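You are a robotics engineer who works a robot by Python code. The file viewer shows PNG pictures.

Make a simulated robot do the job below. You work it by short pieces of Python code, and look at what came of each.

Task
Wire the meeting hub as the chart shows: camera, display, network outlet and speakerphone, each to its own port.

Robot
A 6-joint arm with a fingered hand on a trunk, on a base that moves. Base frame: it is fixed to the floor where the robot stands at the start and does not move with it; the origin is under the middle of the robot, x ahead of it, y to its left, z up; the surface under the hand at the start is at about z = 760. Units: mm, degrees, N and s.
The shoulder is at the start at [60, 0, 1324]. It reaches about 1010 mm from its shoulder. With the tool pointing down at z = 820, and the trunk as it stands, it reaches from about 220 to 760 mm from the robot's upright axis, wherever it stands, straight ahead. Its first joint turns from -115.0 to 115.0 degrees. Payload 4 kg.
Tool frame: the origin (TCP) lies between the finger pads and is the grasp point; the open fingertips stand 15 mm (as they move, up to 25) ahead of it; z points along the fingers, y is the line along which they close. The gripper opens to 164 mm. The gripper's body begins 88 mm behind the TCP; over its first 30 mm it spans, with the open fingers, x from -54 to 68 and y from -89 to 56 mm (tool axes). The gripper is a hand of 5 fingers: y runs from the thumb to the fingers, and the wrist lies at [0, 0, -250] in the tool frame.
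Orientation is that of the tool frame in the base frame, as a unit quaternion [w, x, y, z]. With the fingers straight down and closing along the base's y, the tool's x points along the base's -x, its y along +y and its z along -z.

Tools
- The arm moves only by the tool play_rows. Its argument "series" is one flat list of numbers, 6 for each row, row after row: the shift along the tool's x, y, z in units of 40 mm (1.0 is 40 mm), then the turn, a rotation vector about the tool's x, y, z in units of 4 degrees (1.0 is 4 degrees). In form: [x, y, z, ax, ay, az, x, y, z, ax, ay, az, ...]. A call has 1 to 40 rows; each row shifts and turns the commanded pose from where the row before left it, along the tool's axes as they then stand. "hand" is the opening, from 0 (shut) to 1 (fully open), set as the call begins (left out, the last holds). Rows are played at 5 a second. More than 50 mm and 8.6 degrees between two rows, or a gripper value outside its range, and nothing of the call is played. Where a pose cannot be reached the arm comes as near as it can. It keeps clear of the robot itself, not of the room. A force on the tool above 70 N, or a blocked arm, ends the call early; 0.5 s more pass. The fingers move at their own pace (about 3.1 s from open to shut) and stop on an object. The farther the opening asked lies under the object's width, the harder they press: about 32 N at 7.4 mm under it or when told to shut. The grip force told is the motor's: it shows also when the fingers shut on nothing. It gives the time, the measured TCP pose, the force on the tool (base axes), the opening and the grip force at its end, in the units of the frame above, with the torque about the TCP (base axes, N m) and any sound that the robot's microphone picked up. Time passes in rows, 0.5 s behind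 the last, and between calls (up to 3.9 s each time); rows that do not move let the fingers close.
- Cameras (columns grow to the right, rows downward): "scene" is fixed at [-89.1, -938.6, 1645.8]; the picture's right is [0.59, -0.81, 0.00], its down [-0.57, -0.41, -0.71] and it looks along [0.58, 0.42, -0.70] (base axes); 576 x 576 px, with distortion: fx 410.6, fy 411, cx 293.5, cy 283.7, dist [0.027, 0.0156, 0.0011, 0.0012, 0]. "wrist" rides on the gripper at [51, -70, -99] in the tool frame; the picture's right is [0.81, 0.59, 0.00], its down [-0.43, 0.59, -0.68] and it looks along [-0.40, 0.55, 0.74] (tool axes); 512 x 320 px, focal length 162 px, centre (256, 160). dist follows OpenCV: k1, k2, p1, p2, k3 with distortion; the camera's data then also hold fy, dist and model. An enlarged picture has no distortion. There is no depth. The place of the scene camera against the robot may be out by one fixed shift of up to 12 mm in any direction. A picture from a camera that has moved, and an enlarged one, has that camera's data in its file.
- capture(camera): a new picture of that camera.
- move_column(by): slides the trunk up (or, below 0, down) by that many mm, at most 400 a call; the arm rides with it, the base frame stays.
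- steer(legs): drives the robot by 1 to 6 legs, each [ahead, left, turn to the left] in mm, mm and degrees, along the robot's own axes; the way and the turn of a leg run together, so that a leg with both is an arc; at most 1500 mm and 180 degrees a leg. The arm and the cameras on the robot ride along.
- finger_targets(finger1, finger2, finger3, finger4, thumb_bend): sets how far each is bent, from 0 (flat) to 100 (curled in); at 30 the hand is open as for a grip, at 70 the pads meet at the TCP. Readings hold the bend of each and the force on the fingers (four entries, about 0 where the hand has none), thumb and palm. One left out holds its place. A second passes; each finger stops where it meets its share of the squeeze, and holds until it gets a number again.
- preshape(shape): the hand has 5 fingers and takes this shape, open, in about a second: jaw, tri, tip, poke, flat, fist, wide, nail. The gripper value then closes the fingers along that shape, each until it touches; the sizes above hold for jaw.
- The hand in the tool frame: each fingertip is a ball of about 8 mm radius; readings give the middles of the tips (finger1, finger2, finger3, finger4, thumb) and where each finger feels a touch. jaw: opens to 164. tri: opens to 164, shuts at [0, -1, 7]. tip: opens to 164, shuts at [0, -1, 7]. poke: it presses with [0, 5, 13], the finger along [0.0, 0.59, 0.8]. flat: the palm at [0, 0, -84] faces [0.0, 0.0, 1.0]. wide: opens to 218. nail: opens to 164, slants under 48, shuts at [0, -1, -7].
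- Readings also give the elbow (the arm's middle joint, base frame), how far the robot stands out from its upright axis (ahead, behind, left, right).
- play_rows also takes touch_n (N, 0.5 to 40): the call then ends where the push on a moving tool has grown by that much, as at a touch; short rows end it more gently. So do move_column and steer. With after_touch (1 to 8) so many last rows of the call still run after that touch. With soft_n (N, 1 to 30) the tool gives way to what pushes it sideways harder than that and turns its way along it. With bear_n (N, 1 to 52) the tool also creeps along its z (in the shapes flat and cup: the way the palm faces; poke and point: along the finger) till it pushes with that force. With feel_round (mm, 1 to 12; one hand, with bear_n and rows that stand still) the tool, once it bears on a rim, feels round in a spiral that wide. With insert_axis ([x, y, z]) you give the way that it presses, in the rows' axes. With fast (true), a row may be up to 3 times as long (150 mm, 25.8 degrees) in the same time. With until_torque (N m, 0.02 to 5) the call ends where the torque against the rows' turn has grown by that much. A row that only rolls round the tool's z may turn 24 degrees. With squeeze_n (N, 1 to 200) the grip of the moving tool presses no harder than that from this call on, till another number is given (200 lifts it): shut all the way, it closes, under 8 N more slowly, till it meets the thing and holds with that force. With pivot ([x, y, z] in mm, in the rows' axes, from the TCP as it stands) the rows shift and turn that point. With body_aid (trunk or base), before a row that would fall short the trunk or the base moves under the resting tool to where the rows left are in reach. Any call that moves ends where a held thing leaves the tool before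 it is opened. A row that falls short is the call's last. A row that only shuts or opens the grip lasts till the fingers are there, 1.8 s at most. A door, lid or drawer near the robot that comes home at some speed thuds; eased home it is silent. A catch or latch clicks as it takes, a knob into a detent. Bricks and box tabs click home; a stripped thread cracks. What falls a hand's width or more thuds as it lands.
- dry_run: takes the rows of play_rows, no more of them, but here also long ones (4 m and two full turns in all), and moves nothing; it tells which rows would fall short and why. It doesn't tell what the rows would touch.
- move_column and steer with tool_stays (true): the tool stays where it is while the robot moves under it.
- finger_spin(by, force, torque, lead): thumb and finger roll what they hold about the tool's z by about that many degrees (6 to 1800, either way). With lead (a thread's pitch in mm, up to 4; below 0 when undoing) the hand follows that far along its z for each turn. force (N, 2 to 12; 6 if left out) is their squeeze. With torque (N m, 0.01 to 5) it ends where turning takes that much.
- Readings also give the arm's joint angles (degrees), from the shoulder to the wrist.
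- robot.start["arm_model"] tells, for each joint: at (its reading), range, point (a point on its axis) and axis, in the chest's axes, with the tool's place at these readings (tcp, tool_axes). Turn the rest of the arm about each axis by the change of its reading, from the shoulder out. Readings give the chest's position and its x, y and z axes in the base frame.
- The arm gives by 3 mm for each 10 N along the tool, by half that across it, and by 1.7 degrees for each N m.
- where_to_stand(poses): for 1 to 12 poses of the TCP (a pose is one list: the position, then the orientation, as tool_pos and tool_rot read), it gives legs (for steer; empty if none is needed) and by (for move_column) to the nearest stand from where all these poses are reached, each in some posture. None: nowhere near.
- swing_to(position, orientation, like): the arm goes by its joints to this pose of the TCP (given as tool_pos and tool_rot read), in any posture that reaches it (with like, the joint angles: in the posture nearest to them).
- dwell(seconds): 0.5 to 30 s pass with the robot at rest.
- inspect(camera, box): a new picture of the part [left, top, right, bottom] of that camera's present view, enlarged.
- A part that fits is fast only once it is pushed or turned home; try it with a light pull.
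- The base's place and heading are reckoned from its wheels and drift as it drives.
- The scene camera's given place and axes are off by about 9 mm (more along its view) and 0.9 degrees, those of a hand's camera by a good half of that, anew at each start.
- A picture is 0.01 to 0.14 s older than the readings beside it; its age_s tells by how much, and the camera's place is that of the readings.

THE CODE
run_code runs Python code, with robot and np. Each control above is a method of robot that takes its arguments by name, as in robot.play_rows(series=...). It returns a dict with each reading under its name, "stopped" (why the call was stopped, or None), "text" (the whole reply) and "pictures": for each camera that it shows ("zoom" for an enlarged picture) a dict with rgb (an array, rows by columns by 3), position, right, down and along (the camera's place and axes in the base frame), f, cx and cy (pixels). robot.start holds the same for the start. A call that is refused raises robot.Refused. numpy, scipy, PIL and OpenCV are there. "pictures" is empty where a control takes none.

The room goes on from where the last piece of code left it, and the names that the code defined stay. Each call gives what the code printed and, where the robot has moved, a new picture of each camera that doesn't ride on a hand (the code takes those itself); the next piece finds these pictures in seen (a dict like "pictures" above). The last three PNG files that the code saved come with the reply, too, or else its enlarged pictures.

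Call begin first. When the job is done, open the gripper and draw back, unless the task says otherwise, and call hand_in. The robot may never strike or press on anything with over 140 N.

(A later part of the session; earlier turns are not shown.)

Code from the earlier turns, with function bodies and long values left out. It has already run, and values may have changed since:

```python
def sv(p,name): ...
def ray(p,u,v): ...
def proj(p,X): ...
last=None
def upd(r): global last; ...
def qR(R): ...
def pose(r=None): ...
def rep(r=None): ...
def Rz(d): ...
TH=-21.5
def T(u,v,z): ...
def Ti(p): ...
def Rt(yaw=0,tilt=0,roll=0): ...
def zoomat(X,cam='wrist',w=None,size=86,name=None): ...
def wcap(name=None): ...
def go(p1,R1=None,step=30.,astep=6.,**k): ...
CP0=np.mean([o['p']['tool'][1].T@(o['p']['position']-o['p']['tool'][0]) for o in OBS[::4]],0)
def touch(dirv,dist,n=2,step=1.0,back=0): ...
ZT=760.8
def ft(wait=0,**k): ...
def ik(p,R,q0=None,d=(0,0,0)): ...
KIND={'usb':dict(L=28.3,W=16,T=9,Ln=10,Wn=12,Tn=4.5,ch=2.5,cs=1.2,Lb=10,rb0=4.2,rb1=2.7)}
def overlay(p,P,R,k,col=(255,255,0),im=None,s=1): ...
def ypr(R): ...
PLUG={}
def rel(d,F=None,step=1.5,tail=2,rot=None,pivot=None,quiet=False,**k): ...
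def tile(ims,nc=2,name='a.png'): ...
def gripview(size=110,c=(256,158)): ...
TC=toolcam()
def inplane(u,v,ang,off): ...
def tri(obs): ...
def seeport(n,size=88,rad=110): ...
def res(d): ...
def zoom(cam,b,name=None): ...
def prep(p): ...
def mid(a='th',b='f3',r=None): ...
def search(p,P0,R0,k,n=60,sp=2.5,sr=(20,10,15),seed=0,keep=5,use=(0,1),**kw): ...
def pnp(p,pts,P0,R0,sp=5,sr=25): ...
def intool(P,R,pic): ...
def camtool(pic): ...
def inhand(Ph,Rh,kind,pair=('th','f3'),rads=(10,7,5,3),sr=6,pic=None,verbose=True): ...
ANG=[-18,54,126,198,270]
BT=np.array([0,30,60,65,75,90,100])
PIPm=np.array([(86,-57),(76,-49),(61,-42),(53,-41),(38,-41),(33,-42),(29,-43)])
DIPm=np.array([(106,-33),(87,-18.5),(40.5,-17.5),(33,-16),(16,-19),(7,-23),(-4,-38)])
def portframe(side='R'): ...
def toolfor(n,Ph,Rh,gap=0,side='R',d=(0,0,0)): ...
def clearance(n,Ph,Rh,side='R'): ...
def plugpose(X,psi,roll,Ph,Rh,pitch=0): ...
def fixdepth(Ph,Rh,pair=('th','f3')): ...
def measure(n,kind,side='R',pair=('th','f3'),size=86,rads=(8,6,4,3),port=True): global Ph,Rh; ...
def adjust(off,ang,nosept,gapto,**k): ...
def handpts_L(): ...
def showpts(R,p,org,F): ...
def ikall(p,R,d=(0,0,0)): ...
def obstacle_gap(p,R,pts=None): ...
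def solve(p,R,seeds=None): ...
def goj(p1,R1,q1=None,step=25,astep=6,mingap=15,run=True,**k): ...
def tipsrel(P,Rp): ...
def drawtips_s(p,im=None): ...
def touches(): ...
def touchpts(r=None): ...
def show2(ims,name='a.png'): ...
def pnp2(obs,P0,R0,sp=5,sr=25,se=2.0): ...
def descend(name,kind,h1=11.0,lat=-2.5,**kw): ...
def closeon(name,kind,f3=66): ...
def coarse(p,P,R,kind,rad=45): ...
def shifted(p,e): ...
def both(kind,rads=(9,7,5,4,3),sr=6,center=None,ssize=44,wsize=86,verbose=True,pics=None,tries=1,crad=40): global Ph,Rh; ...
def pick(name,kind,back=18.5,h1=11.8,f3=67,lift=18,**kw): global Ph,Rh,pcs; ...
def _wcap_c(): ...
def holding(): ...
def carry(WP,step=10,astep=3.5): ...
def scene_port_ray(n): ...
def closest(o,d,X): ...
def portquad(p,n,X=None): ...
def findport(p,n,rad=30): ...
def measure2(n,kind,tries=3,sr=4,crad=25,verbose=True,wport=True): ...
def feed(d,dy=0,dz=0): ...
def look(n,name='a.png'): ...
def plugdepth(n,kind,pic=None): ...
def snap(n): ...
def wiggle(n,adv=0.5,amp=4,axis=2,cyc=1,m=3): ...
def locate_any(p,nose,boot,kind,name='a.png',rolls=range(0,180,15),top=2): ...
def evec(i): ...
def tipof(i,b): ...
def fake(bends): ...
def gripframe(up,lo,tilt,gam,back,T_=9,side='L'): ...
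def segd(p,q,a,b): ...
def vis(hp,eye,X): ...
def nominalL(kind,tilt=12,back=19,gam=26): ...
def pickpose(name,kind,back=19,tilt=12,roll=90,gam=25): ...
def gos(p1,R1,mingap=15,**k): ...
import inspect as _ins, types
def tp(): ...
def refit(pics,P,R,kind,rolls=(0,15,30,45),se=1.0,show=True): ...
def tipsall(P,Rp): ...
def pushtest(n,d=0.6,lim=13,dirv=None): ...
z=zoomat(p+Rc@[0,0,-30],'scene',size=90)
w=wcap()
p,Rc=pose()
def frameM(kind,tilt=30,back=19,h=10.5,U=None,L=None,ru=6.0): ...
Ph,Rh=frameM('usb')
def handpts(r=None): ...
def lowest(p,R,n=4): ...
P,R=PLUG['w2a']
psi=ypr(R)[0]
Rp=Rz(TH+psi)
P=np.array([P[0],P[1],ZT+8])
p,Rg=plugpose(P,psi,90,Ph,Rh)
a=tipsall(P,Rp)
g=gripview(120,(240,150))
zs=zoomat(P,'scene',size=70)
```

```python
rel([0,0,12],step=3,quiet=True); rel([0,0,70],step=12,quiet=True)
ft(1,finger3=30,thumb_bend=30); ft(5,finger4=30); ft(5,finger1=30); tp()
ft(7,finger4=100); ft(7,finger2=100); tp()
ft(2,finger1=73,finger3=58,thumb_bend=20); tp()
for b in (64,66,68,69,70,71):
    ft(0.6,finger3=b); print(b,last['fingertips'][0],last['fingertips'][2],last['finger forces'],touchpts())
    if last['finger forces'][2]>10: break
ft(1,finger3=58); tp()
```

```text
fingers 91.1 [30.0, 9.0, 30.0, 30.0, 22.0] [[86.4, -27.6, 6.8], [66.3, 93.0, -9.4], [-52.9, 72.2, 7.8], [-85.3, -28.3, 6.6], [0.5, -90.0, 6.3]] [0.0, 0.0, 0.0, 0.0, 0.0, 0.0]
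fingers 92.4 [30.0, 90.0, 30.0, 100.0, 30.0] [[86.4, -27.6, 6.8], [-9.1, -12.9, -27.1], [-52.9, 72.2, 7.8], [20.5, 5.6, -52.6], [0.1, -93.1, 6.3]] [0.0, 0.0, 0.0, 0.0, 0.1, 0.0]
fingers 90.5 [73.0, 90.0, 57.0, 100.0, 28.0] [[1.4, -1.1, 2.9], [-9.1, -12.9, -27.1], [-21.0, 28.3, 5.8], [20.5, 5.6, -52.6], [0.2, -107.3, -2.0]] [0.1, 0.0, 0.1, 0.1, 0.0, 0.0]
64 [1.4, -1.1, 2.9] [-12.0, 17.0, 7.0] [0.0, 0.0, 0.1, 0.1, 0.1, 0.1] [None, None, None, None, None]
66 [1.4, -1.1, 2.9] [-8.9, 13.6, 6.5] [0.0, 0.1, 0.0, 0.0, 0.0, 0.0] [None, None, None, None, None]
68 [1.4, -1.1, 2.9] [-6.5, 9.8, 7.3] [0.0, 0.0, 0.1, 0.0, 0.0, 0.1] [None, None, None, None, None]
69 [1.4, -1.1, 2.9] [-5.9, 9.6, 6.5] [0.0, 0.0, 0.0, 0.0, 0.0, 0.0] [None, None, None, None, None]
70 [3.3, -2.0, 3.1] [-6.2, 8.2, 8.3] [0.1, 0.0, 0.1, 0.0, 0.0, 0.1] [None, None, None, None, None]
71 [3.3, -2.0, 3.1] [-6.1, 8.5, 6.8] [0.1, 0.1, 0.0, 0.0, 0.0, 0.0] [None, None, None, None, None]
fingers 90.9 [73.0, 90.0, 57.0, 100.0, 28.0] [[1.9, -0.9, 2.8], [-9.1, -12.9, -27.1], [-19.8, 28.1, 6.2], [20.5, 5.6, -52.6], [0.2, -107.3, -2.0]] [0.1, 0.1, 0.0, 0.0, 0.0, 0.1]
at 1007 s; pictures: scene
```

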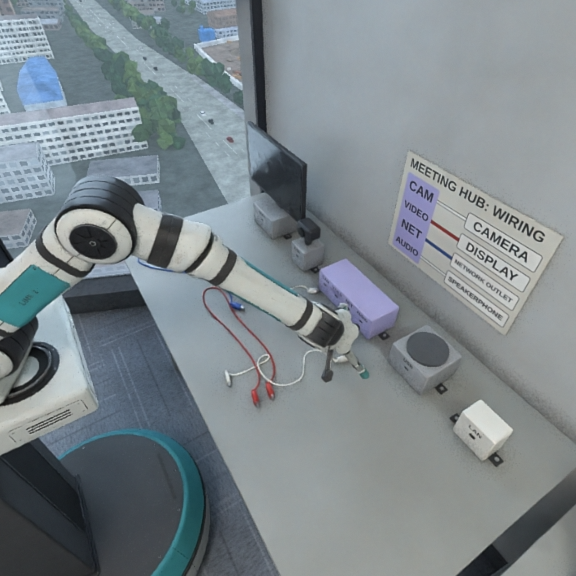

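```python
def frameL(kind,tilt=30,back=19,h=10.5,U=None,gam=None,up=0,lo=2,ru=7.5,rl=5.5,side='L'):
    k=KIND[kind]; U=np.array(U if U is not None else tipof(up,73),float)
    bs=np.linspace(50,72,221); Ls=np.array([tipof(lo,b) for b in bs]); i=np.argmin(abs(np.linalg.norm(Ls-U,axis=1)-(k['T']+ru+rl))); L=Ls[i]; frameL.b=bs[i]
    d=(L-U)/np.linalg.norm(L-U); M=U+d*(ru+k['T']/2)
    if gam is not None:
        hh=d[:2]/np.linalg.norm(d[:2]); d=np.array([*(hh*np.cos(np.radians(gam))),np.sin(np.radians(gam))])
    zt=-d; frameL.gam=np.degrees(np.arcsin(d[2]))
    a=np.array([0,0,1.])-zt[2]*zt; a/=np.linalg.norm(a); b=np.cross(zt,a)
    for sg in (1,-1):
        n=np.sin(np.radians(tilt))*a+sg*np.cos(np.radians(tilt))*b; y=np.cross(zt,n)
        if (y[2]<0)==(side=='L'): break
    return M+n*back-y*(1 if side=='L' else -1)*(h-k['W']/2),np.array([n,y,zt]).T
zs=zoomat(P,'scene',size=50); P,R=refit([zs],*PLUG['w2a'],'usb',rolls=(80,90,100),show=False); PLUG['w2a']=(P,R)
Ph,Rh=frameL('usb',gam=13,U=last['fingertips'][0]); print(frameL.b,Ph,Rh.round(2).tolist())
psi=ypr(R)[0]; Rp=Rz(TH+psi); P=np.array([P[0],P[1],ZT+8])
p,Rg=plugpose(P,psi,90,Ph,Rh); print(lowest(p,Rg),obstacle_gap(p+[0,0,30],Rg)); print(solve(p,Rg))
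sv(overlay(zs,*PLUG['w2a'],KIND['usb']) if False else zs,'b.png')
```

```text
(53, 41) [array([ 726.5, -444.6,  769. ])] [-17.3  -2.2  92.2]
64.3 [-15.7  -3.3  16.6] [[-0.61, -0.51, 0.61], [-0.63, -0.16, -0.76], [0.49, -0.84, -0.22]]
[('f1tip', np.float64(2.3)), ('f3tip', np.float64(5.8)), ('f1dip', np.float64(10.5)), ('f1pip', np.float64(18.1))] (np.float64(32.3), 'f1tip', 'table')
[ 23.9  47.2   0.   95.3  61.7  18.7 164.6]
at 1007 s; pictures: b.png
```

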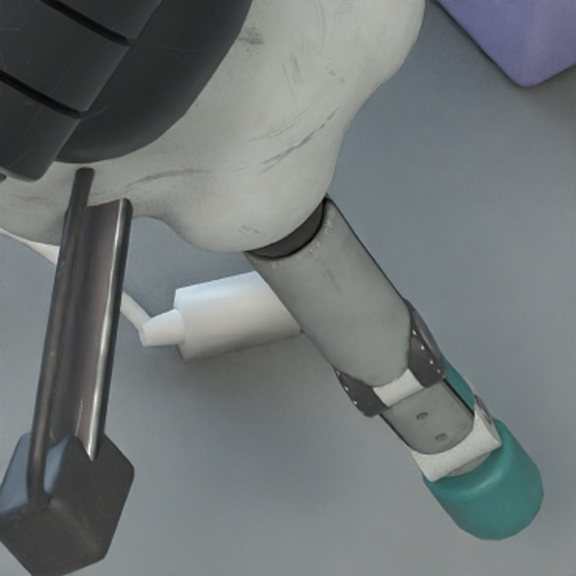

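```python
print([j['range'] for j in robot.start['arm_model']['joints']] if 'joints' in robot.start['arm_model'] else robot.start['arm_model'])
print(ikall(p,Rg))
for n in ('spk','AUDIO'):
    pp,RR=toolfor(n,Ph,Rh,0,'L'); print(n,ikall(pp,RR),lowest(pp,RR),obstacle_gap(pp,RR))
```

```text
{'at': [-19.41, 20.32, 0.0, 119.86, 0.02, 39.81, -70.61], 'range': [[-112.0, 112.0], [-18.0, 155.0], [0.0, 0.0], [2.0, 147.0], [-164.0, 164.0], [-81.0, 81.0], [-172.0, 172.0]], 'point': [[58.6, -1.7, -99.6], [58.4, -1.8, 0.4], [93.0, 10.3, 99.7], [208.1, 50.6, 317.9], [314.5, 88.2, 243.7], [480.8, 147.0, 32.8], [480.9, 147.1, -37.2]], 'axis': [[0.0012, 0.0014, -1.0], [-0.3323, 0.9432, 0.0009], [0.0, 0.0, 0.0], [-0.3323, 0.9432, 0.0009], [0.6049, 0.2139, -0.767], [-0.3321, 0.9432, 0.0011], [0.0013, 0.0016, -1.0]], 'slides': [False, False, False, False, False, False, False], 'tcp': [481.1, 147.4, -217.2], 'tool_axes': [[-1.0, -0.0001, -0.0013], [-0.0001, 1.0, 0.0016], [0.0013, 0.0016, -1.0]]}
[[24.0, 47.0, 0.0, 95.0, -118.0, -19.0, -15.0, 0], [24.0, 47.0, 0.0, 95.0, 62.0, 19.0, 165.0, 0]]
spk [[10.0, 68.0, 0.0, 74.0, -116.0, 56.0, -73.0, 0], [10.0, 68.0, 0.0, 74.0, 64.0, -56.0, 107.0, 0]] [('f3pip', np.float64(-7.6)), ('f3dip', np.float64(5.6)), ('f3mcp', np.float64(12.2)), ('f3tip', np.float64(12.8))] (np.float64(-7.6), 'f3pip', 'table')
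AUDIO [[-6.0, 67.0, 0.0, 76.0, -101.0, 65.0, -76.0, 0], [-6.0, 67.0, 0.0, 76.0, 79.0, -66.0, 104.0, 0]] [('f3pip', np.float64(-7.5)), ('f3dip', np.float64(5.8)), ('f3mcp', np.float64(12.4)), ('f3tip', np.float64(12.9))] (np.float64(-7.5), 'f3pip', 'table')
at 1007 s; pictures: none, as the robot has not moved
```

```python
def ikq(p,R,seed):
    q,e=ik(p,R,seed); q[[4,6]]=(q[[4,6]]+180)%360-180; assert e<1,(q,e); return q
p0,R0=pose(); go(np.array([p0[0],p0[1],930.]),R0,quiet=True)
pa=p+[0,0,150]; q1=ikq(pa,Rg,[24,47,0,95,-118,-19,-15]); print(q1)
goj(pa,Rg,q1=q1,mingap=15)
print(last['joint angles'])
```

```text
[  23.9   31.7    0.    95.9 -144.2  -28.8   12.7]
goj to [  24.   32.    0.   96. -144.  -29.   13.] rows 19 gap (np.float64(105.2), 'thtip', 'devices')
t 1012.4 pos [491.0, -676.9, 922.2] F [-0.52, 0.38, -0.2] T [-0.02, 0.0, 0.04] stop None J [24.2, 31.7, 0.0, 96.3, -142.6, -28.3, 11.2]
   err [ 0.  -0.9 -2. ]
[24.2, 31.7, 0.0, 96.3, -142.6, -28.3, 11.2]
at 1012 s; pictures: scene
```

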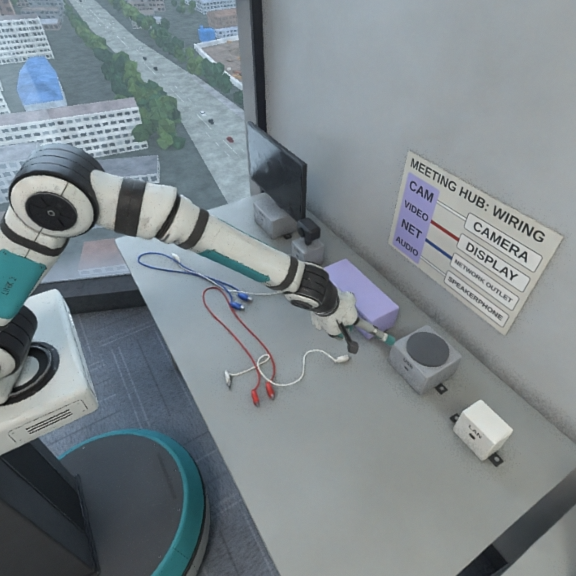

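```python
def fstate(tag=''):
    t=touchpts(); ft_=last['fingertips']
    print(tag,'b',last['bend'],'F',last['finger forces'][:5],'f1',ft_[0],'f3',ft_[2],'c1',None if t[0] is None else np.round(np.array(t[0])-ft_[0],1),'c3',None if t[2] is None else np.round(np.array(t[2])-ft_[2],1),'sep',round(np.linalg.norm(np.array(ft_[0])-ft_[2]),1))
gos(p+[0,0,45]+Rp@[0,-3,0],Rg,step=15,quiet=True,mingap=10)
go(p+[0,0,16]+Rp@[0,-3,0],Rg,step=6,tail=3,quiet=True); a=tipsall(P,Rp); print(a)
rel([-19-a[0][0],-14.5-a[0][1],0],Rp,tail=2,quiet=True); a=tipsall(P,Rp)
rel([0,0,10.8-a[0][2]],step=1,touch_n=3,tail=3); print(tipsall(P,Rp),last['finger forces'],touchpts())
g=gripview(120,(250,155)); zs=zoomat(P,'scene',size=70); show2([g['rgb'],zs['rgb']])
```

```text
[[-18.6 -14.9  27.4]
 [-18.9 -23.9  60.3]
 [-21.3  21.2  31.9]
 [-61.  -33.4  63.7]
 [ 46.7 -96.1  49.8]]
t 1021.0 pos [488.8, -676.3, 776.2] F [-0.12, 0.09, -0.05] T [0.0, 0.0, 0.01] stop None J [24.2, 46.9, 0.0, 95.5, -118.5, -18.6, -15.3]
[[-20.4 -13.6  12.2]
 [-20.8 -22.6  45.1]
 [-23.1  22.5  16.7]
 [-62.8 -32.   48.5]
 [ 44.9 -94.7  34.6]] [0.1, 0.0, 0.0, 0.1, 0.0, 0.0] [None, None, None, None, None]
at 1021 s; pictures: scene, a.png
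```

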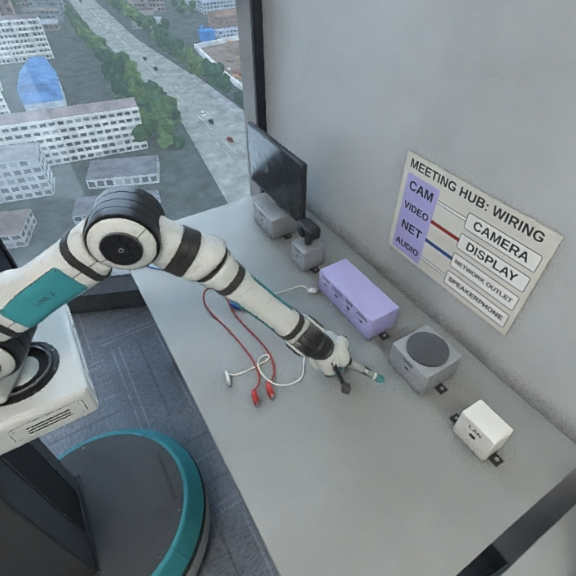

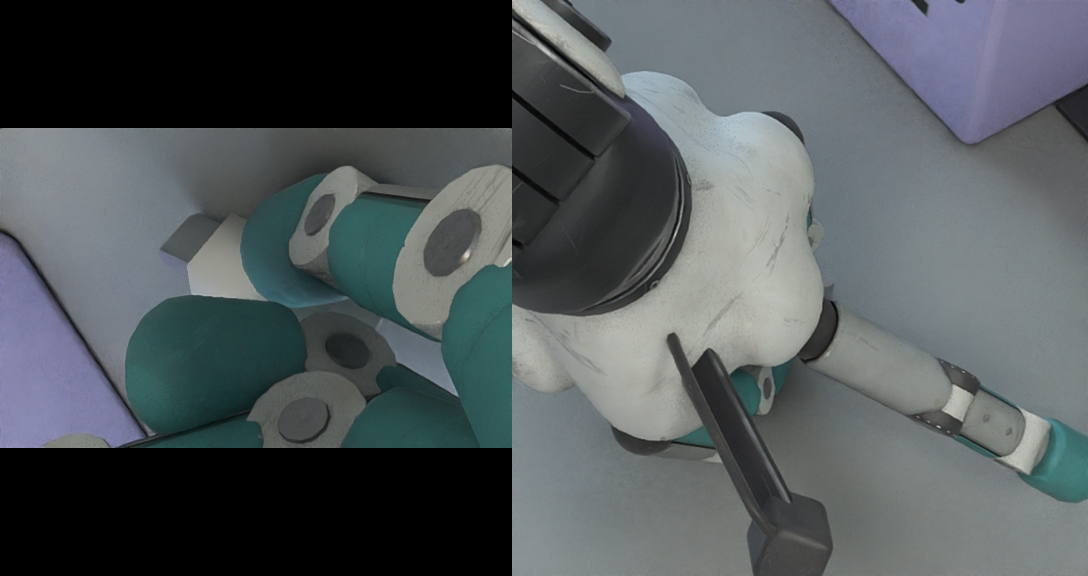

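```python
rel([0,0,-1.5],tail=3,quiet=True); print(tipsall(P,Rp)[[0,2]])
for b in (63,65,66,67,68,69):
    ft(0.5,finger3=b); fstate(b); print('    ',np.round(last['mean force'],1))
    if last['finger forces'][2]>14: break
print(tipsall(P,Rp)[[0,2]])
g=gripview(100,(240,150)); sv(g,'a.png')
```

```text
[[-20.7 -15.   10.4]
 [-23.4  21.1  14.9]]
63 b [73.0, 90.0, 63.0, 100.0, 28.0] F [0.0, 0.0, 0.1, 0.0, 0.0] f1 [1.9, -0.9, 2.8] f3 [-13.9, 17.4, 7.1] c1 None c3 None sep 24.6
     [-0.   0.2 -0.3]
65 b [73.0, 90.0, 65.0, 100.0, 28.0] F [3.9, 0.0, 3.4, 0.0, 0.0] f1 [4.4, -0.9, 3.4] f3 [-9.3, 14.9, 7.1] c1 [-4.8  4.2 -0.2] c3 [ 1.7 -4.8 -1.7] sep 21.2
     [ 0.1 -0.5  0.7]
66 b [73.0, 90.0, 65.0, 100.0, 28.0] F [4.2, 0.0, 5.1, 0.1, 0.1] f1 [2.5, -1.8, 2.8] f3 [-11.1, 13.2, 8.2] c1 [-2.7  4.6  4.8] c3 [ 4.6 -2.5  0.7] sep 21.0
     [ 0.3 -0.4  1.4]
67 b [72.0, 90.0, 66.0, 100.0, 28.0] F [7.8, 0.1, 8.3, 0.1, 0.1] f1 [3.6, -2.3, 4.7] f3 [-9.2, 12.4, 6.9] c1 [-4.5  4.3  0.5] c3 [ 2.9 -3.6 -1.7] sep 19.6
     [0.6 0.2 1.6]
68 b [72.0, 90.0, 66.0, 100.0, 28.0] F [7.9, 0.1, 9.4, 0.1, 0.0] f1 [2.9, -1.8, 3.1] f3 [-8.9, 14.0, 8.5] c1 [-2.8  4.2  3. ] c3 [ 2.3 -4.4 -0.2] sep 20.4
     [ 0.5 -0.3  1.5]
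69 b [72.0, 90.0, 65.0, 100.0, 28.0] F [9.8, 0.0, 11.7, 0.0, 0.0] f1 [4.5, -1.9, 3.6] f3 [-9.7, 11.1, 10.1] c1 [-2.5  4.7  4. ] c3 [ 3.2 -1.3 -0.7] sep 20.3
     [-0.2  0.2  3.9]
[[-20.8 -15.5   9. ]
 [-17.1   4.5   8.6]]
at 1031 s; pictures: scene, a.png
```

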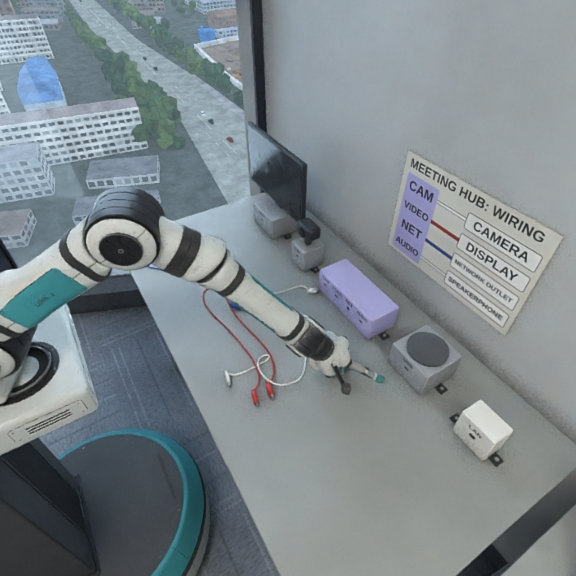

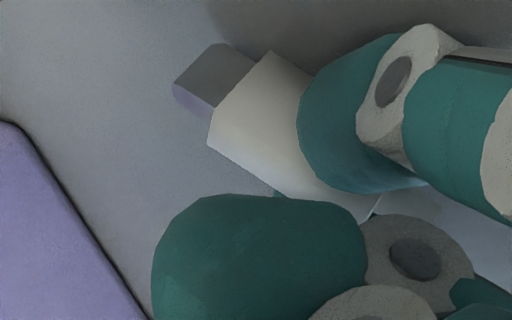

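```python
rel([0,0,5],step=1,tail=3,quiet=True); fstate('lift'); ims=[gripview(100,(240,150))['rgb']]
upd(robot.dwell(seconds=8)); fstate('8s'); ims.append(gripview(100,(240,150))['rgb'])
for b in (70,71):
    ft(1,finger3=b); fstate(b); ims.append(gripview(100,(240,150))['rgb'])
tile(ims)
```

```text
lift b [72.0, 90.0, 64.0, 100.0, 28.0] F [9.2, 0.0, 9.2, 0.0, 0.1] f1 [5.0, 0.9, 1.8] f3 [-11.0, 11.1, 10.1] c1 [-3.5  3.3  4.4] c3 [ 5.7 -2.3 -0.6] sep 20.7
8s b [72.0, 90.0, 64.0, 100.0, 28.0] F [9.3, 0.1, 9.2, 0.0, 0.1] f1 [5.0, 0.9, 1.8] f3 [-11.0, 11.1, 10.1] c1 [-4.2  3.1  4.5] c3 [ 5.5 -2.6 -0.9] sep 20.7
70 b [71.0, 90.0, 64.0, 100.0, 28.0] F [7.6, 0.0, 7.1, 0.0, 0.1] f1 [6.6, 2.5, 4.0] f3 [-5.0, 18.1, 9.0] c1 [-2.5  3.8  3.6] c3 [ 3.3 -5.7 -1. ] sep 20.1
71 b [73.0, 90.0, 65.0, 100.0, 28.0] F [7.2, 0.1, 7.1, 0.0, 0.0] f1 [-0.4, -5.3, 2.2] f3 [-14.1, 7.2, 10.1] c1 [-3.5  2.9  3.1] c3 [ 3.8 -2.2 -1.5] sep 20.2
at 1045 s; pictures: scene, a.png
```

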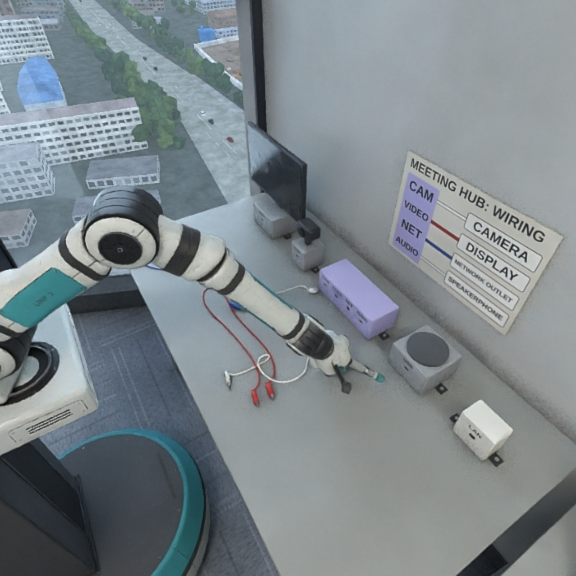

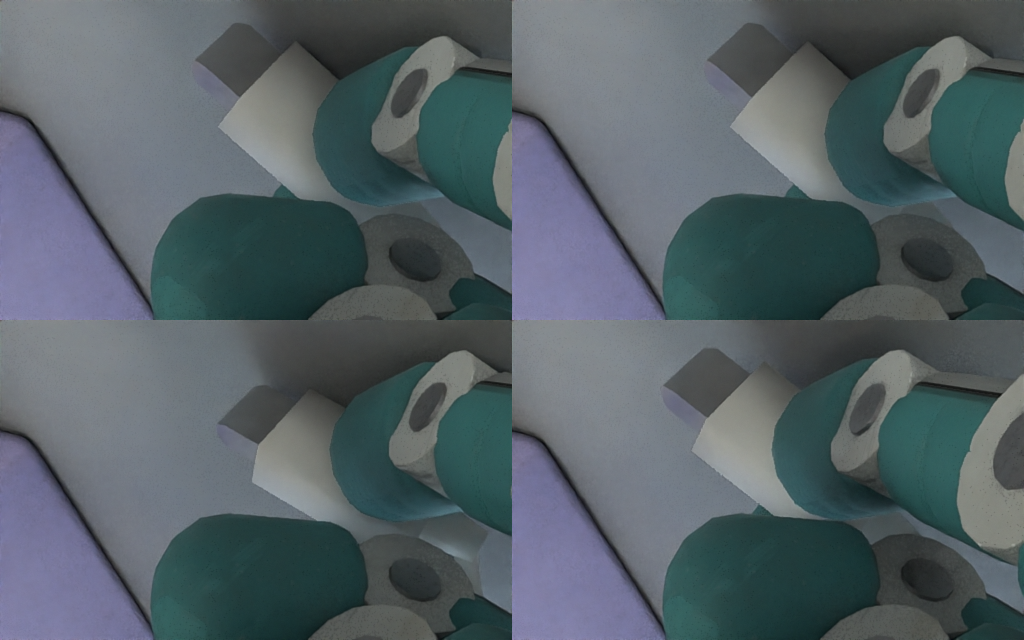

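```python
for i in range(8):
    upd(robot.dwell(seconds=0.5+0.13*(i%3))); fstate(last['time_s'])
print(last['text'])
```

```text
1045.8 b [73.0, 90.0, 65.0, 100.0, 28.0] F [7.3, 0.0, 7.1, 0.1, 0.1] f1 [-0.4, -5.3, 2.2] f3 [-14.1, 7.2, 10.1] c1 [-2.6  3.2  2.8] c3 [ 3.6 -2.3 -1.6] sep 20.2
1046.4 b [73.0, 90.0, 65.0, 100.0, 28.0] F [7.2, 0.1, 7.1, 0.0, 0.0] f1 [-0.4, -5.3, 2.2] f3 [-14.1, 7.2, 10.1] c1 [-3.5  3.   2.8] c3 [ 4.6 -2.3 -2.1] sep 20.2
1047.2 b [73.0, 90.0, 65.0, 100.0, 28.0] F [7.2, 0.0, 7.1, 0.1, 0.0] f1 [-0.4, -5.3, 2.2] f3 [-15.3, 6.7, 10.6] c1 [-3.7  3.7  2.5] c3 [ 6.  -1.8 -2.1] sep 20.9
1047.7 b [73.0, 90.0, 65.0, 100.0, 28.0] F [7.3, 0.1, 7.1, 0.1, 0.1] f1 [-0.4, -5.3, 2.2] f3 [-15.3, 6.7, 10.6] c1 [-3.7  3.4  1.8] c3 [ 4.7 -1.2 -2.5] sep 20.9
1048.3 b [73.0, 90.0, 65.0, 100.0, 28.0] F [7.2, 0.0, 7.1, 0.0, 0.0] f1 [-0.4, -5.3, 2.2] f3 [-15.3, 6.7, 10.6] c1 [-3.8  3.2  2.7] c3 [ 5.5 -1.7 -2.3] sep 20.9
1049.1 b [73.0, 90.0, 65.0, 100.0, 28.0] F [7.3, 0.0, 7.1, 0.0, 0.0] f1 [-0.4, -5.3, 2.2] f3 [-15.3, 6.7, 10.6] c1 [-3.8  3.7  2.9] c3 [ 4.9 -1.6 -2.5] sep 20.9
1049.6 b [73.0, 90.0, 65.0, 100.0, 28.0] F [7.2, 0.0, 7.1, 0.0, 0.0] f1 [-0.4, -5.3, 2.2] f3 [-15.3, 6.7, 10.6] c1 [-3.1  2.8  2.7] c3 [ 4.9 -1.6 -2.7] sep 20.9
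1050.2 b [73.0, 90.0, 65.0, 100.0, 28.0] F [7.2, 0.1, 7.1, 0.1, 0.0] f1 [-0.4, -5.3, 2.2] f3 [-15.3, 6.7, 10.6] c1 [-3.7  3.1  2.3] c3 [ 5.6 -1.6 -2. ] sep 20.9
time_s: 1050.2
tool_pos: [489.9, -677.9, 777.5]
tool_rot: [0.267, -0.027, 0.96, -0.078]
ft_force: [0.2, 0.0, 0.2]
mean force: [0.21, -0.38, -0.16]
wrist_torque: [0.02, -0.03, -0.02]
grip_width: 86.5
gripper_force: 6.8
shape: fingers
bend: [73.0, 90.0, 65.0, 100.0, 28.0]
finger forces: [7.2, 0.1, 7.1, 0.1, 0.0, 0.0]
fingertips: [[-0.4, -5.3, 2.2], [-9.1, -12.9, -27.1], [-15.3, 6.7, 10.6], [20.5, 5.6, -52.6], [0.2, -107.3, -2.0]]
touch: [[-4.1, -2.2, 4.5], -, [-9.7, 5.1, 8.6], -, -]
joint angles: [24.3, 46.6, 0.0, 95.5, -119.3, -18.8, -14.6]
elbow: [165.9, -443.0, 1286.1]
trunk travel left (down, up): [-600.0, 390.0]
robot x, y, heading: [-87.3, -220.6, -21.9]
stands out: [757.0, 331.0, 316.0, 336.0]
chest position: [-85.0, -217.2, 1071.2]
chest axes: [[0.9279, -0.3728, -0.0018], [0.3728, 0.9279, 0.0001], [0.0016, -0.0008, 1.0]]
at 1050 s; pictures: scene
```

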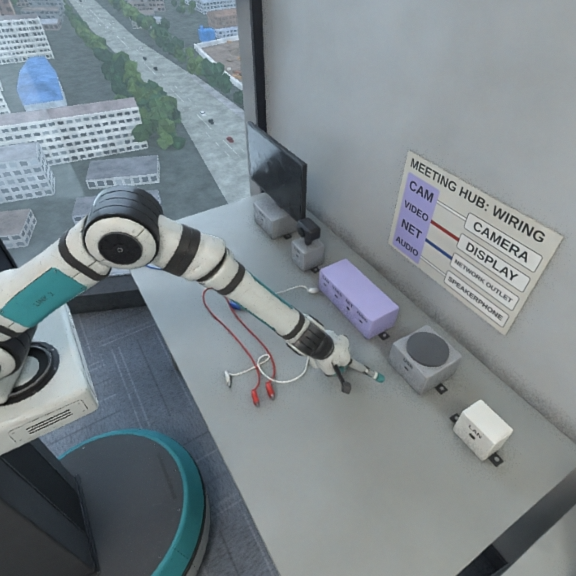

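```python
touch([0,0,-1],8,n=2.3,step=1); ft(1,finger3=58); fstate()
rel([0,-2,0],Rp,quiet=True); rel([0,0,15],step=3,quiet=True); rel([0,0,40],step=10,quiet=True)
ft(1,finger1=74); fstate()
w=wcap(); g=zoomat(P,'wrist',w=w,size=86); zs=zoomat(P,'scene',size=50); show2([g['rgb'],zs['rgb']])
Ph,Rh=frameL('usb',tilt=45,gam=17,U=last['fingertips'][0]); p,Rg=plugpose(P,psi,90,Ph,Rh); print(lowest(p,Rg,6))
Ph2,Rh2=frameL('usb',tilt=70,gam=19,U=last['fingertips'][0])
for dz in (-100,0,100,200,300):
    print(dz,'pick',ikall(p,Rg,(0,0,dz)))
    for n in ('spk','CAM'):
        pp,RR=toolfor(n,Ph2,Rh2,0,'L'); print('   ',n,ikall(pp,RR,(0,0,dz)))
print(lowest(pp,RR,6))
```

```text
t 1052.5 pos [489.6, -676.3, 772.8] F [-1.8, -0.5, 1.1] T [0.01, 0.0, 0.0] stop stopped in row 8: the force on the tool changed by as much as was asked; the commanded pose now lies on the row's line, as far along as the tool got J [24.3, 47.2, 0.0, 95.5, -117.7, -18.5, -16.2]
 b [73.0, 90.0, 57.0, 100.0, 28.0] F [0.1, 0.1, 0.1, 0.0, 0.0] f1 [2.2, -1.0, 2.2] f3 [-20.7, 28.2, 7.3] c1 None c3 None sep 37.5
 b [74.0, 90.0, 57.0, 100.0, 28.0] F [0.0, 0.0, 0.0, 0.1, 0.0] f1 [1.3, 0.4, 0.6] f3 [-20.7, 28.2, 7.3] c1 None c3 None sep 36.1
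[('f1tip', np.float64(2.6)), ('f1dip', np.float64(4.8)), ('f3tip', np.float64(4.9)), ('f1pip', np.float64(5.8)), ('f2pip', np.float64(7.5)), ('f2dip', np.float64(13.1))]
-100 pick [[26.0, 36.0, 0.0, 106.0, -81.0, -24.0, -57.0, 0], [26.0, 36.0, 0.0, 106.0, 99.0, 24.0, 123.0, 0]]
    spk [[25.0, 46.0, 0.0, 95.0, 171.0, 32.0, -34.0, 0], [25.0, 46.0, 0.0, 95.0, -9.0, -32.0, 146.0, 0]]
    CAM [[-12.0, 41.0, 0.0, 104.0, -134.0, 44.0, -65.0, 0], [-12.0, 41.0, 0.0, 104.0, 46.0, -44.0, 115.0, 0]]
0 pick [[26.0, 48.0, 0.0, 103.0, -62.0, -27.0, -78.0, 0], [26.0, 48.0, 0.0, 103.0, 118.0, 27.0, 102.0, 0]]
    spk [[25.0, 58.0, 0.0, 90.0, 172.0, 40.0, -35.0, 0], [25.0, 58.0, 0.0, 90.0, -8.0, -40.0, 145.0, 0]]
    CAM [[-12.0, 54.0, 0.0, 100.0, -140.0, 50.0, -57.0, 0], [-12.0, 54.0, 0.0, 100.0, 40.0, -50.0, 123.0, 0]]
100 pick [[26.0, 62.0, 0.0, 96.0, -52.0, -31.0, -90.0, 0], [26.0, 62.0, 0.0, 96.0, 128.0, 31.0, 90.0, 0]]
    spk [[25.0, 72.0, 0.0, 81.0, 173.0, 44.0, -36.0, 0], [25.0, 72.0, 0.0, 81.0, -7.0, -44.0, 144.0, 0]]
    CAM [[-12.0, 69.0, 0.0, 91.0, -142.0, 54.0, -53.0, 0], [-12.0, 69.0, 0.0, 91.0, 38.0, -54.0, 127.0, 0]]
200 pick [[26.0, 77.0, 0.0, 84.0, -47.0, -33.0, -95.0, 0], [27.0, 77.0, 0.0, 84.0, 133.0, 33.0, 85.0, 0]]
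    spk [[25.0, 88.0, 0.0, 66.0, 173.0, 45.0, -36.0, 0], [25.0, 88.0, 0.0, 66.0, -7.0, -45.0, 144.0, 0]]
    CAM [[-12.0, 84.0, 0.0, 77.0, -143.0, 55.0, -51.0, 0], [-12.0, 84.0, 0.0, 77.0, 37.0, -55.0, 129.0, 0]]
300 pick [[27.0, 93.0, 0.0, 67.0, -48.0, -33.0, -94.0, 0], [27.0, 93.0, 0.0, 67.0, 132.0, 33.0, 86.0, 0]]
    spk [[25.0, 108.0, 0.0, 41.0, 172.0, 40.0, -35.0, 0], [25.0, 108.0, 0.0, 41.0, -8.0, -40.0, 145.0, 0]]
    CAM [[-12.0, 102.0, 0.0, 56.0, -142.0, 53.0, -54.0, 0], [-12.0, 102.0, 0.0, 56.0, 38.0, -53.0, 126.0, 0]]
[('f3pip', np.float64(-0.7)), ('f3dip', np.float64(9.5)), ('f3tip', np.float64(13.0)), ('f3mcp', np.float64(24.0)), ('palm', np.float64(42.1)), ('f4pip', np.float64(48.4))]
at 1060 s; pictures: scene, a.png
```

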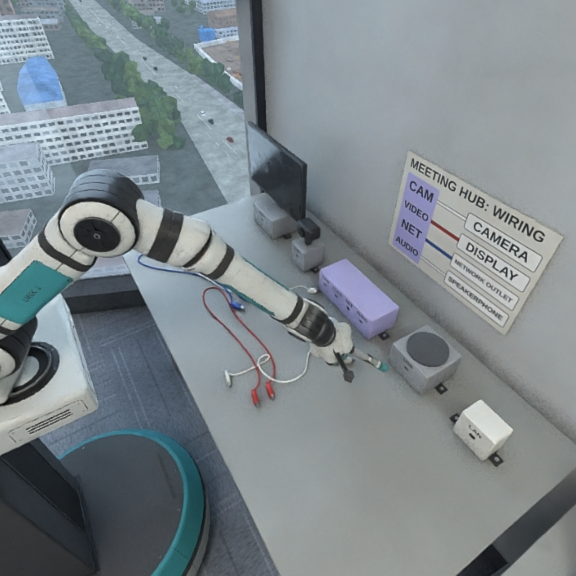

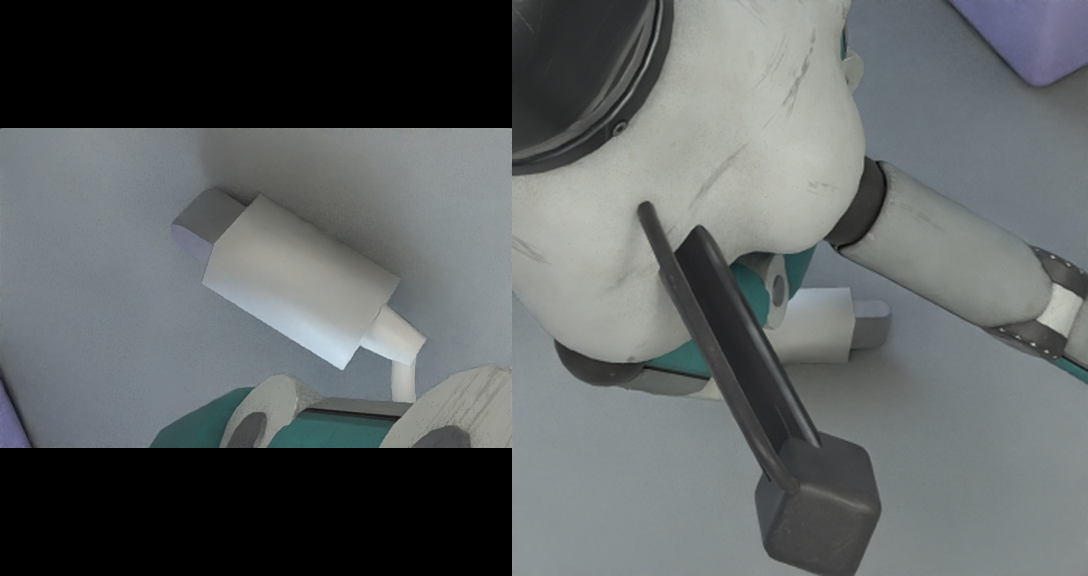

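```python
P,R=locate_any(g,(188,212-128),(418,352-128),'usb',name=None,rolls=(75,90,105))
P,R=refit([g,zs],P,R,'usb',rolls=(80,90,100),show=True); PLUG['w2a']=(P,R)
psi=ypr(R)[0]; Rp=Rz(TH+psi); P=np.array([P[0],P[1],ZT+8])
Ph,Rh=frameL('usb',tilt=45,gam=17,U=last['fingertips'][0]); p,Rg=plugpose(P,psi,90,Ph,Rh); print(ikall(p,Rg),ikall(p+[0,0,120],Rg))
p0,R0=pose(); go(np.array([p0[0],p0[1],930.]),R0,quiet=True)
pa=p+[0,0,130]; q1=ikq(pa,Rg,[26,40,0,100,118,27,102]); print(q1)
goj(pa,Rg,q1=q1,mingap=15)
```

```text
(123, 125) [ 729.4 -455.3  769.8] [-29.9  -0.3  89.9]
(121, 124) [ 729.5 -455.2  769.6] [-30.   -0.3  89.5]
(121, 124) [ 729.6 -455.1  769.5] [-30.   -0.3  89.5]
(181, 171) [array([ 730.1, -454.7,  768.8]), array([ 729.5, -455.2,  768.8])] [-30.2  -0.5  90. ]
[[23.0, 47.0, 0.0, 105.0, -33.0, -22.0, -93.0, 0], [23.0, 47.0, 0.0, 105.0, 147.0, 22.0, 87.0, 0]] [[23.0, 32.0, 0.0, 109.0, -60.0, -14.0, -65.0, 0], [23.0, 32.0, 0.0, 109.0, 120.0, 14.0, 115.0, 0]]
[ 22.6  30.9   0.  108.6 115.7  13.1 119.3]
goj to [ 23.  31.   0. 109. 116.  13. 119.] rows 63 gap (np.float64(86.6), 'thtip', 'devices')
Traceback (most recent call last):
  File "code140", line 7, in <module>
    goj(pa,Rg,q1=q1,mingap=15)
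    ~~~^^^^^^^^^^^^^^^^^^^^^^^
  File "code68", line 35, in goj
    if not t.startswith('every row'): raise RuntimeError(t)
                                      ^^^^^^^^^^^^^^^^^^^^^
RuntimeError: would fall short: row 7, 11, 15, 18, 21 (row 7: joint 6 at its end (1 is at the shoulder); short by 0.0 mm and 4.0 degrees; another posture of the arm reaches the last pose; with body_aid the robot looks for a place from which the rows are in reach)
fingertips at the last pose, as now bent (base frame): [[494.0, -683.0, 901.0], [479.0, -684.0, 931.0], [519.0, -658.0, 903.0], [446.0, -660.0, 921.0], [471.0, -782.0, 934.0]]
at 1070 s; pictures: scene, a.png
```

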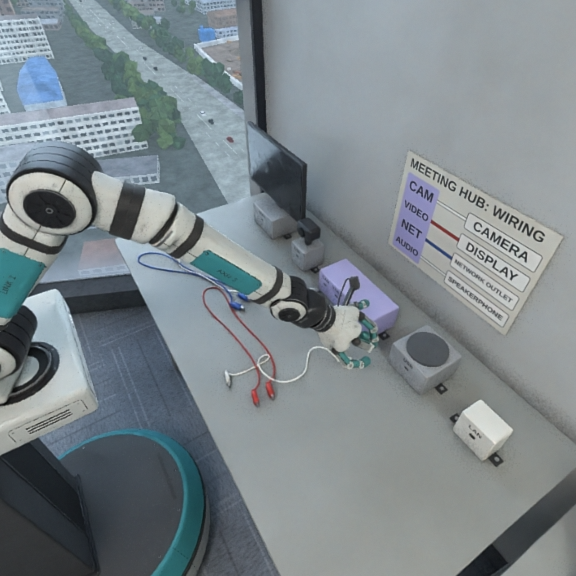

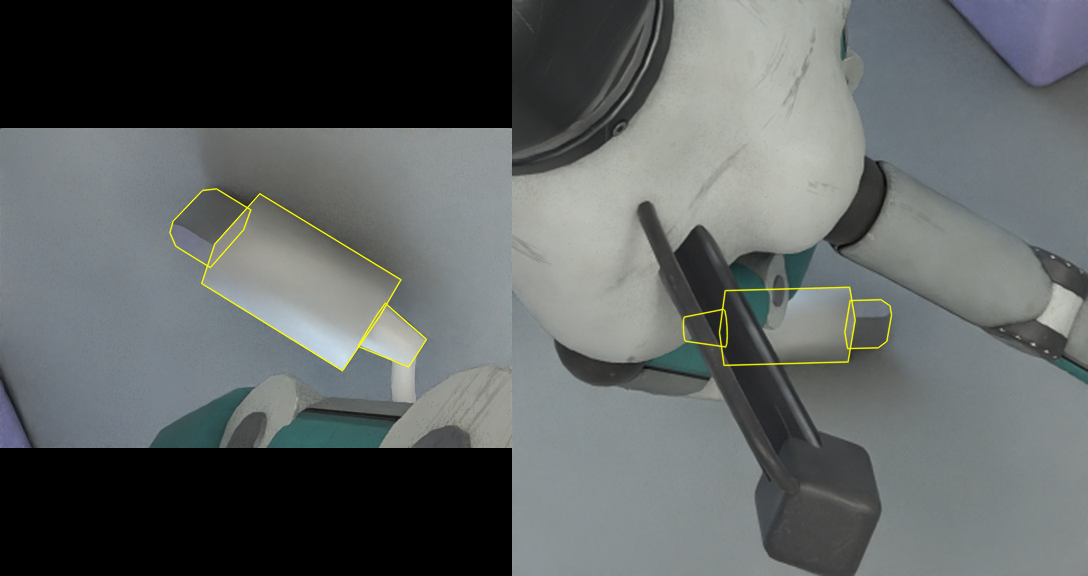

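```python
print(last['joint angles'],Ti(pose()[0]))
p0,R0=pose(); go(T(660,-440,990),R0,quiet=True); print(last['joint angles'])
pa=T(660,-440,990); q1=ikq(pa,Rg,[26,40,0,100,118,27,102]); print(q1)
def swing(p,R,q):
    upd(robot.swing_to(position=[float(x) for x in p],orientation=[float(x) for x in qR(R)],like=[float(x) for x in q])); rep()
Rv=Rt(-30,45); print(ikall(pa,Rg),ikall(p+[0,0,60],Rg))
```

```text
[23.6, 31.1, 0.0, 103.9, 9.2, -2.4, 93.8] [ 710.8 -522.7  924.9]
[16.6, 14.5, 0.0, 117.8, 95.6, -5.6, 11.9]
[ 23.2  15.3   0.  116.8  82.3  12.4 153. ]
[[23.0, 15.0, 0.0, 117.0, -98.0, -12.0, -27.0, 0], [23.0, 15.0, 0.0, 117.0, 82.0, 12.0, 153.0, 0]] [[23.0, 39.0, 0.0, 108.0, -43.0, -18.0, -83.0, 0], [23.0, 39.0, 0.0, 108.0, 137.0, 18.0, 97.0, 0]]
at 1072 s; pictures: scene
```

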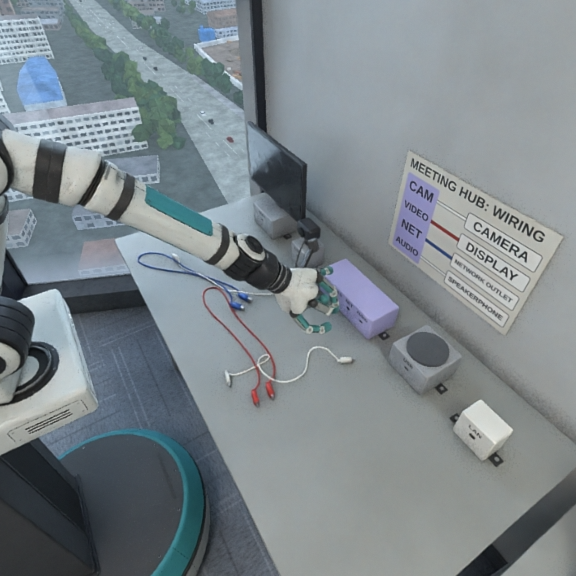

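```python
swing(pa,Rg,q1)
gos(p+[0,0,45]+Rp@[0,-3,0],Rg,step=15,quiet=True,mingap=10); print(last['joint angles'])
def descendL(P,Rp,p,Rg,kind,back=19,h=10.5,gap=9.5):
    go(p+[0,0,16]+Rp@[0,-3,0],Rg,step=6,tail=3,quiet=True); a=tipsall(P,Rp)
    rel([-back-a[0][0],-KIND[kind]['T']/2-gap-a[0][1],0],Rp,tail=2,quiet=True); a=tipsall(P,Rp)
    rel([0,0,h+2-a[0][2]],step=1.5,touch_n=3,tail=2,quiet=True)
    if not last['stopped']:
        a=tipsall(P,Rp); rel([0,0,h-a[0][2]],step=1,touch_n=3,tail=3,quiet=True)
    print(tipsall(P,Rp)[[0,2]],last['finger forces'],touchpts(),last['stopped'],last['mean force'])
descendL(P,Rp,p,Rg,'usb')
g=gripview(120,(245,150)); zs=zoomat(P,'scene',size=70); show2([g['rgb'],zs['rgb']])
```

```text
t 1076.0 pos [453.9, -653.0, 989.7] F [-0.2, 0.0, -0.2] T [-0.02, 0.0, 0.01] stop None J [23.6, 15.5, 0.0, 116.5, 81.6, 12.8, 153.5]
[23.1, 41.1, 0.0, 107.3, 139.0, 19.0, 94.5]
[[-18.  -15.   10.5]
 [-21.1  20.8  13. ]] [0.0, 0.1, 0.1, 0.0, 0.1, 0.0] [None, None, None, None, None] None [-0.3, 0.0, -0.17]
at 1086 s; pictures: scene, a.png
```

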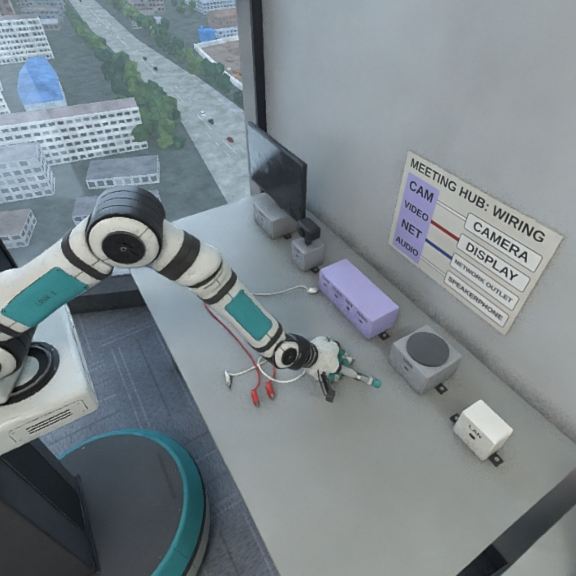

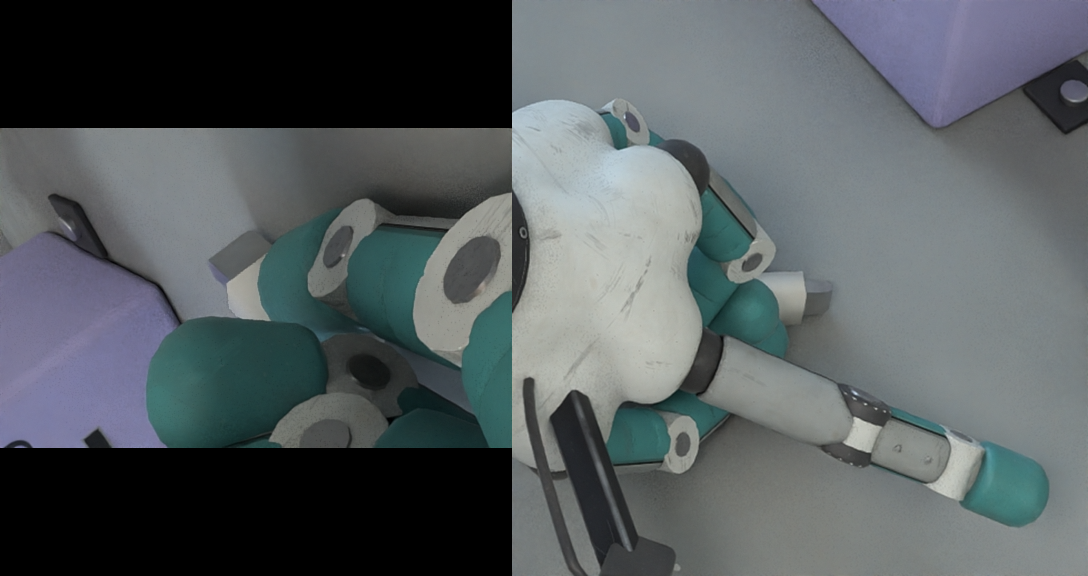

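```python
ft(0.5,finger3=64); fstate(64); ft(0.5,finger3=67); fstate(67); print(last['mean force'])
rel([0,0,6],step=1.5,quiet=True); rel([0,0,14],step=3,tail=3,quiet=True); fstate('lift')
ims,pcs=both('usb',tries=8); show2(ims)
def inh(): 
    n=Rh[:,0]; zt=Rh[:,2]; print('tilt',round(np.degrees(np.arctan2(Rh[2,0],-Rh[2,1])),1),'gam',round(np.degrees(np.arcsin(-zt[2])),1),'Ph',Ph)
inh()
```

```text
64 b [74.0, 90.0, 64.0, 100.0, 28.0] F [2.7, 0.1, 2.4, 0.1, 0.0] f1 [1.0, 0.6, 1.5] f3 [-12.5, 16.4, 6.0] c1 [-2.7  5.2  1.7] c3 [ 4.6 -4.6 -0.5] sep 21.3
67 b [75.0, 90.0, 61.0, 100.0, 28.0] F [2.0, 0.1, 2.1, 0.0, 0.0] f1 [-0.7, 3.0, -0.4] f3 [-13.4, 20.1, 8.6] c1 [-2.5  5.8  6. ] c3 [ 3.7 -3.6 -1.2] sep 23.1
[-0.11, 0.15, 0.03]
lift b [75.0, 90.0, 61.0, 100.0, 28.0] F [1.9, 0.1, 1.9, 0.1, 0.1] f1 [-0.7, 3.0, -0.4] f3 [-13.2, 21.1, 9.4] c1 [-2.2  6.2  6.7] c3 [ 3.3 -5.7 -2.2] sep 24.1
fit (101, 89) ypr [-22.3   0.4  87.3] change [-3.1  8.2 -0.2] touch in plug [array([-17.2,  -1.3,   4.5]), array([-16.2,   1.6,  -4.5])] tool z in plug [ 72. -66. -23.] ff [1.9, 0.1, 1.9, 0.1, 0.1, 0.1]
tilt 47.4 gam 13.2 Ph [-14.5   4.   18.8]
at 1093 s; pictures: scene, a.png
```

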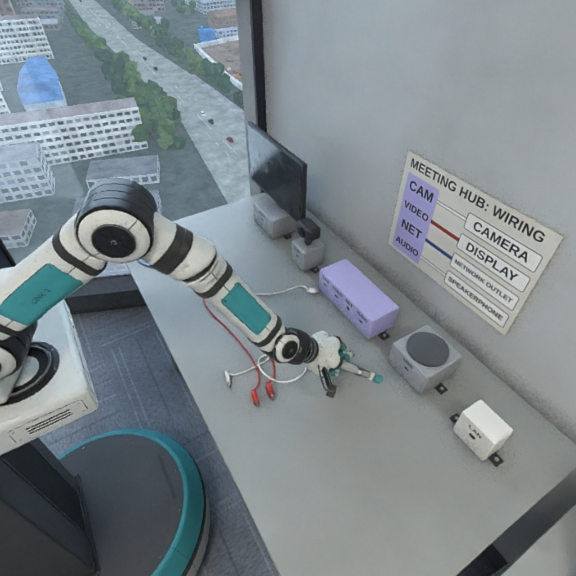

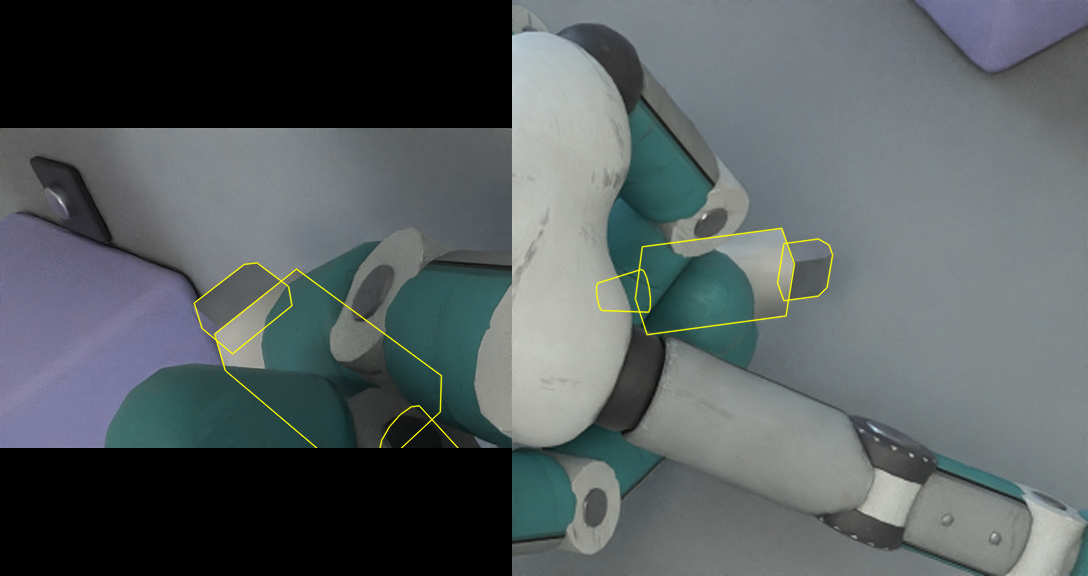

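```python
print(last['gripper_force'],last['grip_width'])
rel([0,0,-15],step=3,tail=2,quiet=True); fstate()
for b in (65,66,67):
    ft(0,finger3=b); fstate(b); upd(robot.dwell(seconds=1.5)); fstate(' +1.5'); print(last['gripper_force'])
g=gripview(100,(245,150)); sv(g,'a.png')
```

```text
1.6 94.6
 b [75.0, 90.0, 61.0, 100.0, 28.0] F [2.0, 0.0, 2.0, 0.0, 0.0] f1 [-0.7, 3.0, -0.4] f3 [-13.2, 21.1, 9.4] c1 [-1.9  6.1  5.9] c3 [ 3.1 -5.6 -2.8] sep 24.1
65 b [76.0, 90.0, 61.0, 100.0, 28.0] F [0.9, 0.0, 0.8, 0.1, 0.0] f1 [-1.9, 2.2, -1.4] f3 [-12.3, 19.9, 8.2] c1 [-2.3  4.7  9.4] c3 [ 3.1 -4.9 -1.4] sep 22.7
 +1.5 b [74.0, 90.0, 60.0, 100.0, 28.0] F [0.0, 0.1, 0.1, 0.1, 0.0] f1 [1.0, 0.1, 1.3] f3 [-10.3, 26.7, 10.3] c1 None c3 None sep 30.3
0.1
66 b [72.0, 90.0, 66.0, 100.0, 28.0] F [7.2, 0.1, 6.4, 0.1, 0.0] f1 [5.5, 1.3, 3.1] f3 [-13.1, 10.0, 6.2] c1 [-3.2  2.6  3.4] c3 [ 6.3 -0.9  0.5] sep 20.8
 +1.5 b [76.0, 90.0, 66.0, 100.0, 28.0] F [11.7, 0.1, 0.0, 0.1, 0.1] f1 [-1.6, 3.5, -2.8] f3 [-9.5, 13.2, 7.1] c1 [6.  2.2 6.2] c3 None sep 16.0
6.2
67 b [74.0, 90.0, 67.0, 100.0, 28.0] F [13.3, 0.1, 0.0, 0.0, 0.1] f1 [0.0, -1.3, 0.7] f3 [-8.5, 10.5, 6.2] c1 [6.  2.3 5.2] c3 None sep 15.5
 +1.5 b [75.0, 90.0, 67.0, 100.0, 28.0] F [12.5, 0.1, 0.1, 0.0, 0.0] f1 [-1.3, -0.8, 0.3] f3 [-8.4, 12.2, 7.2] c1 [6.2 3.  6. ] c3 None sep 16.3
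6.1
at 1104 s; pictures: scene, a.png
```

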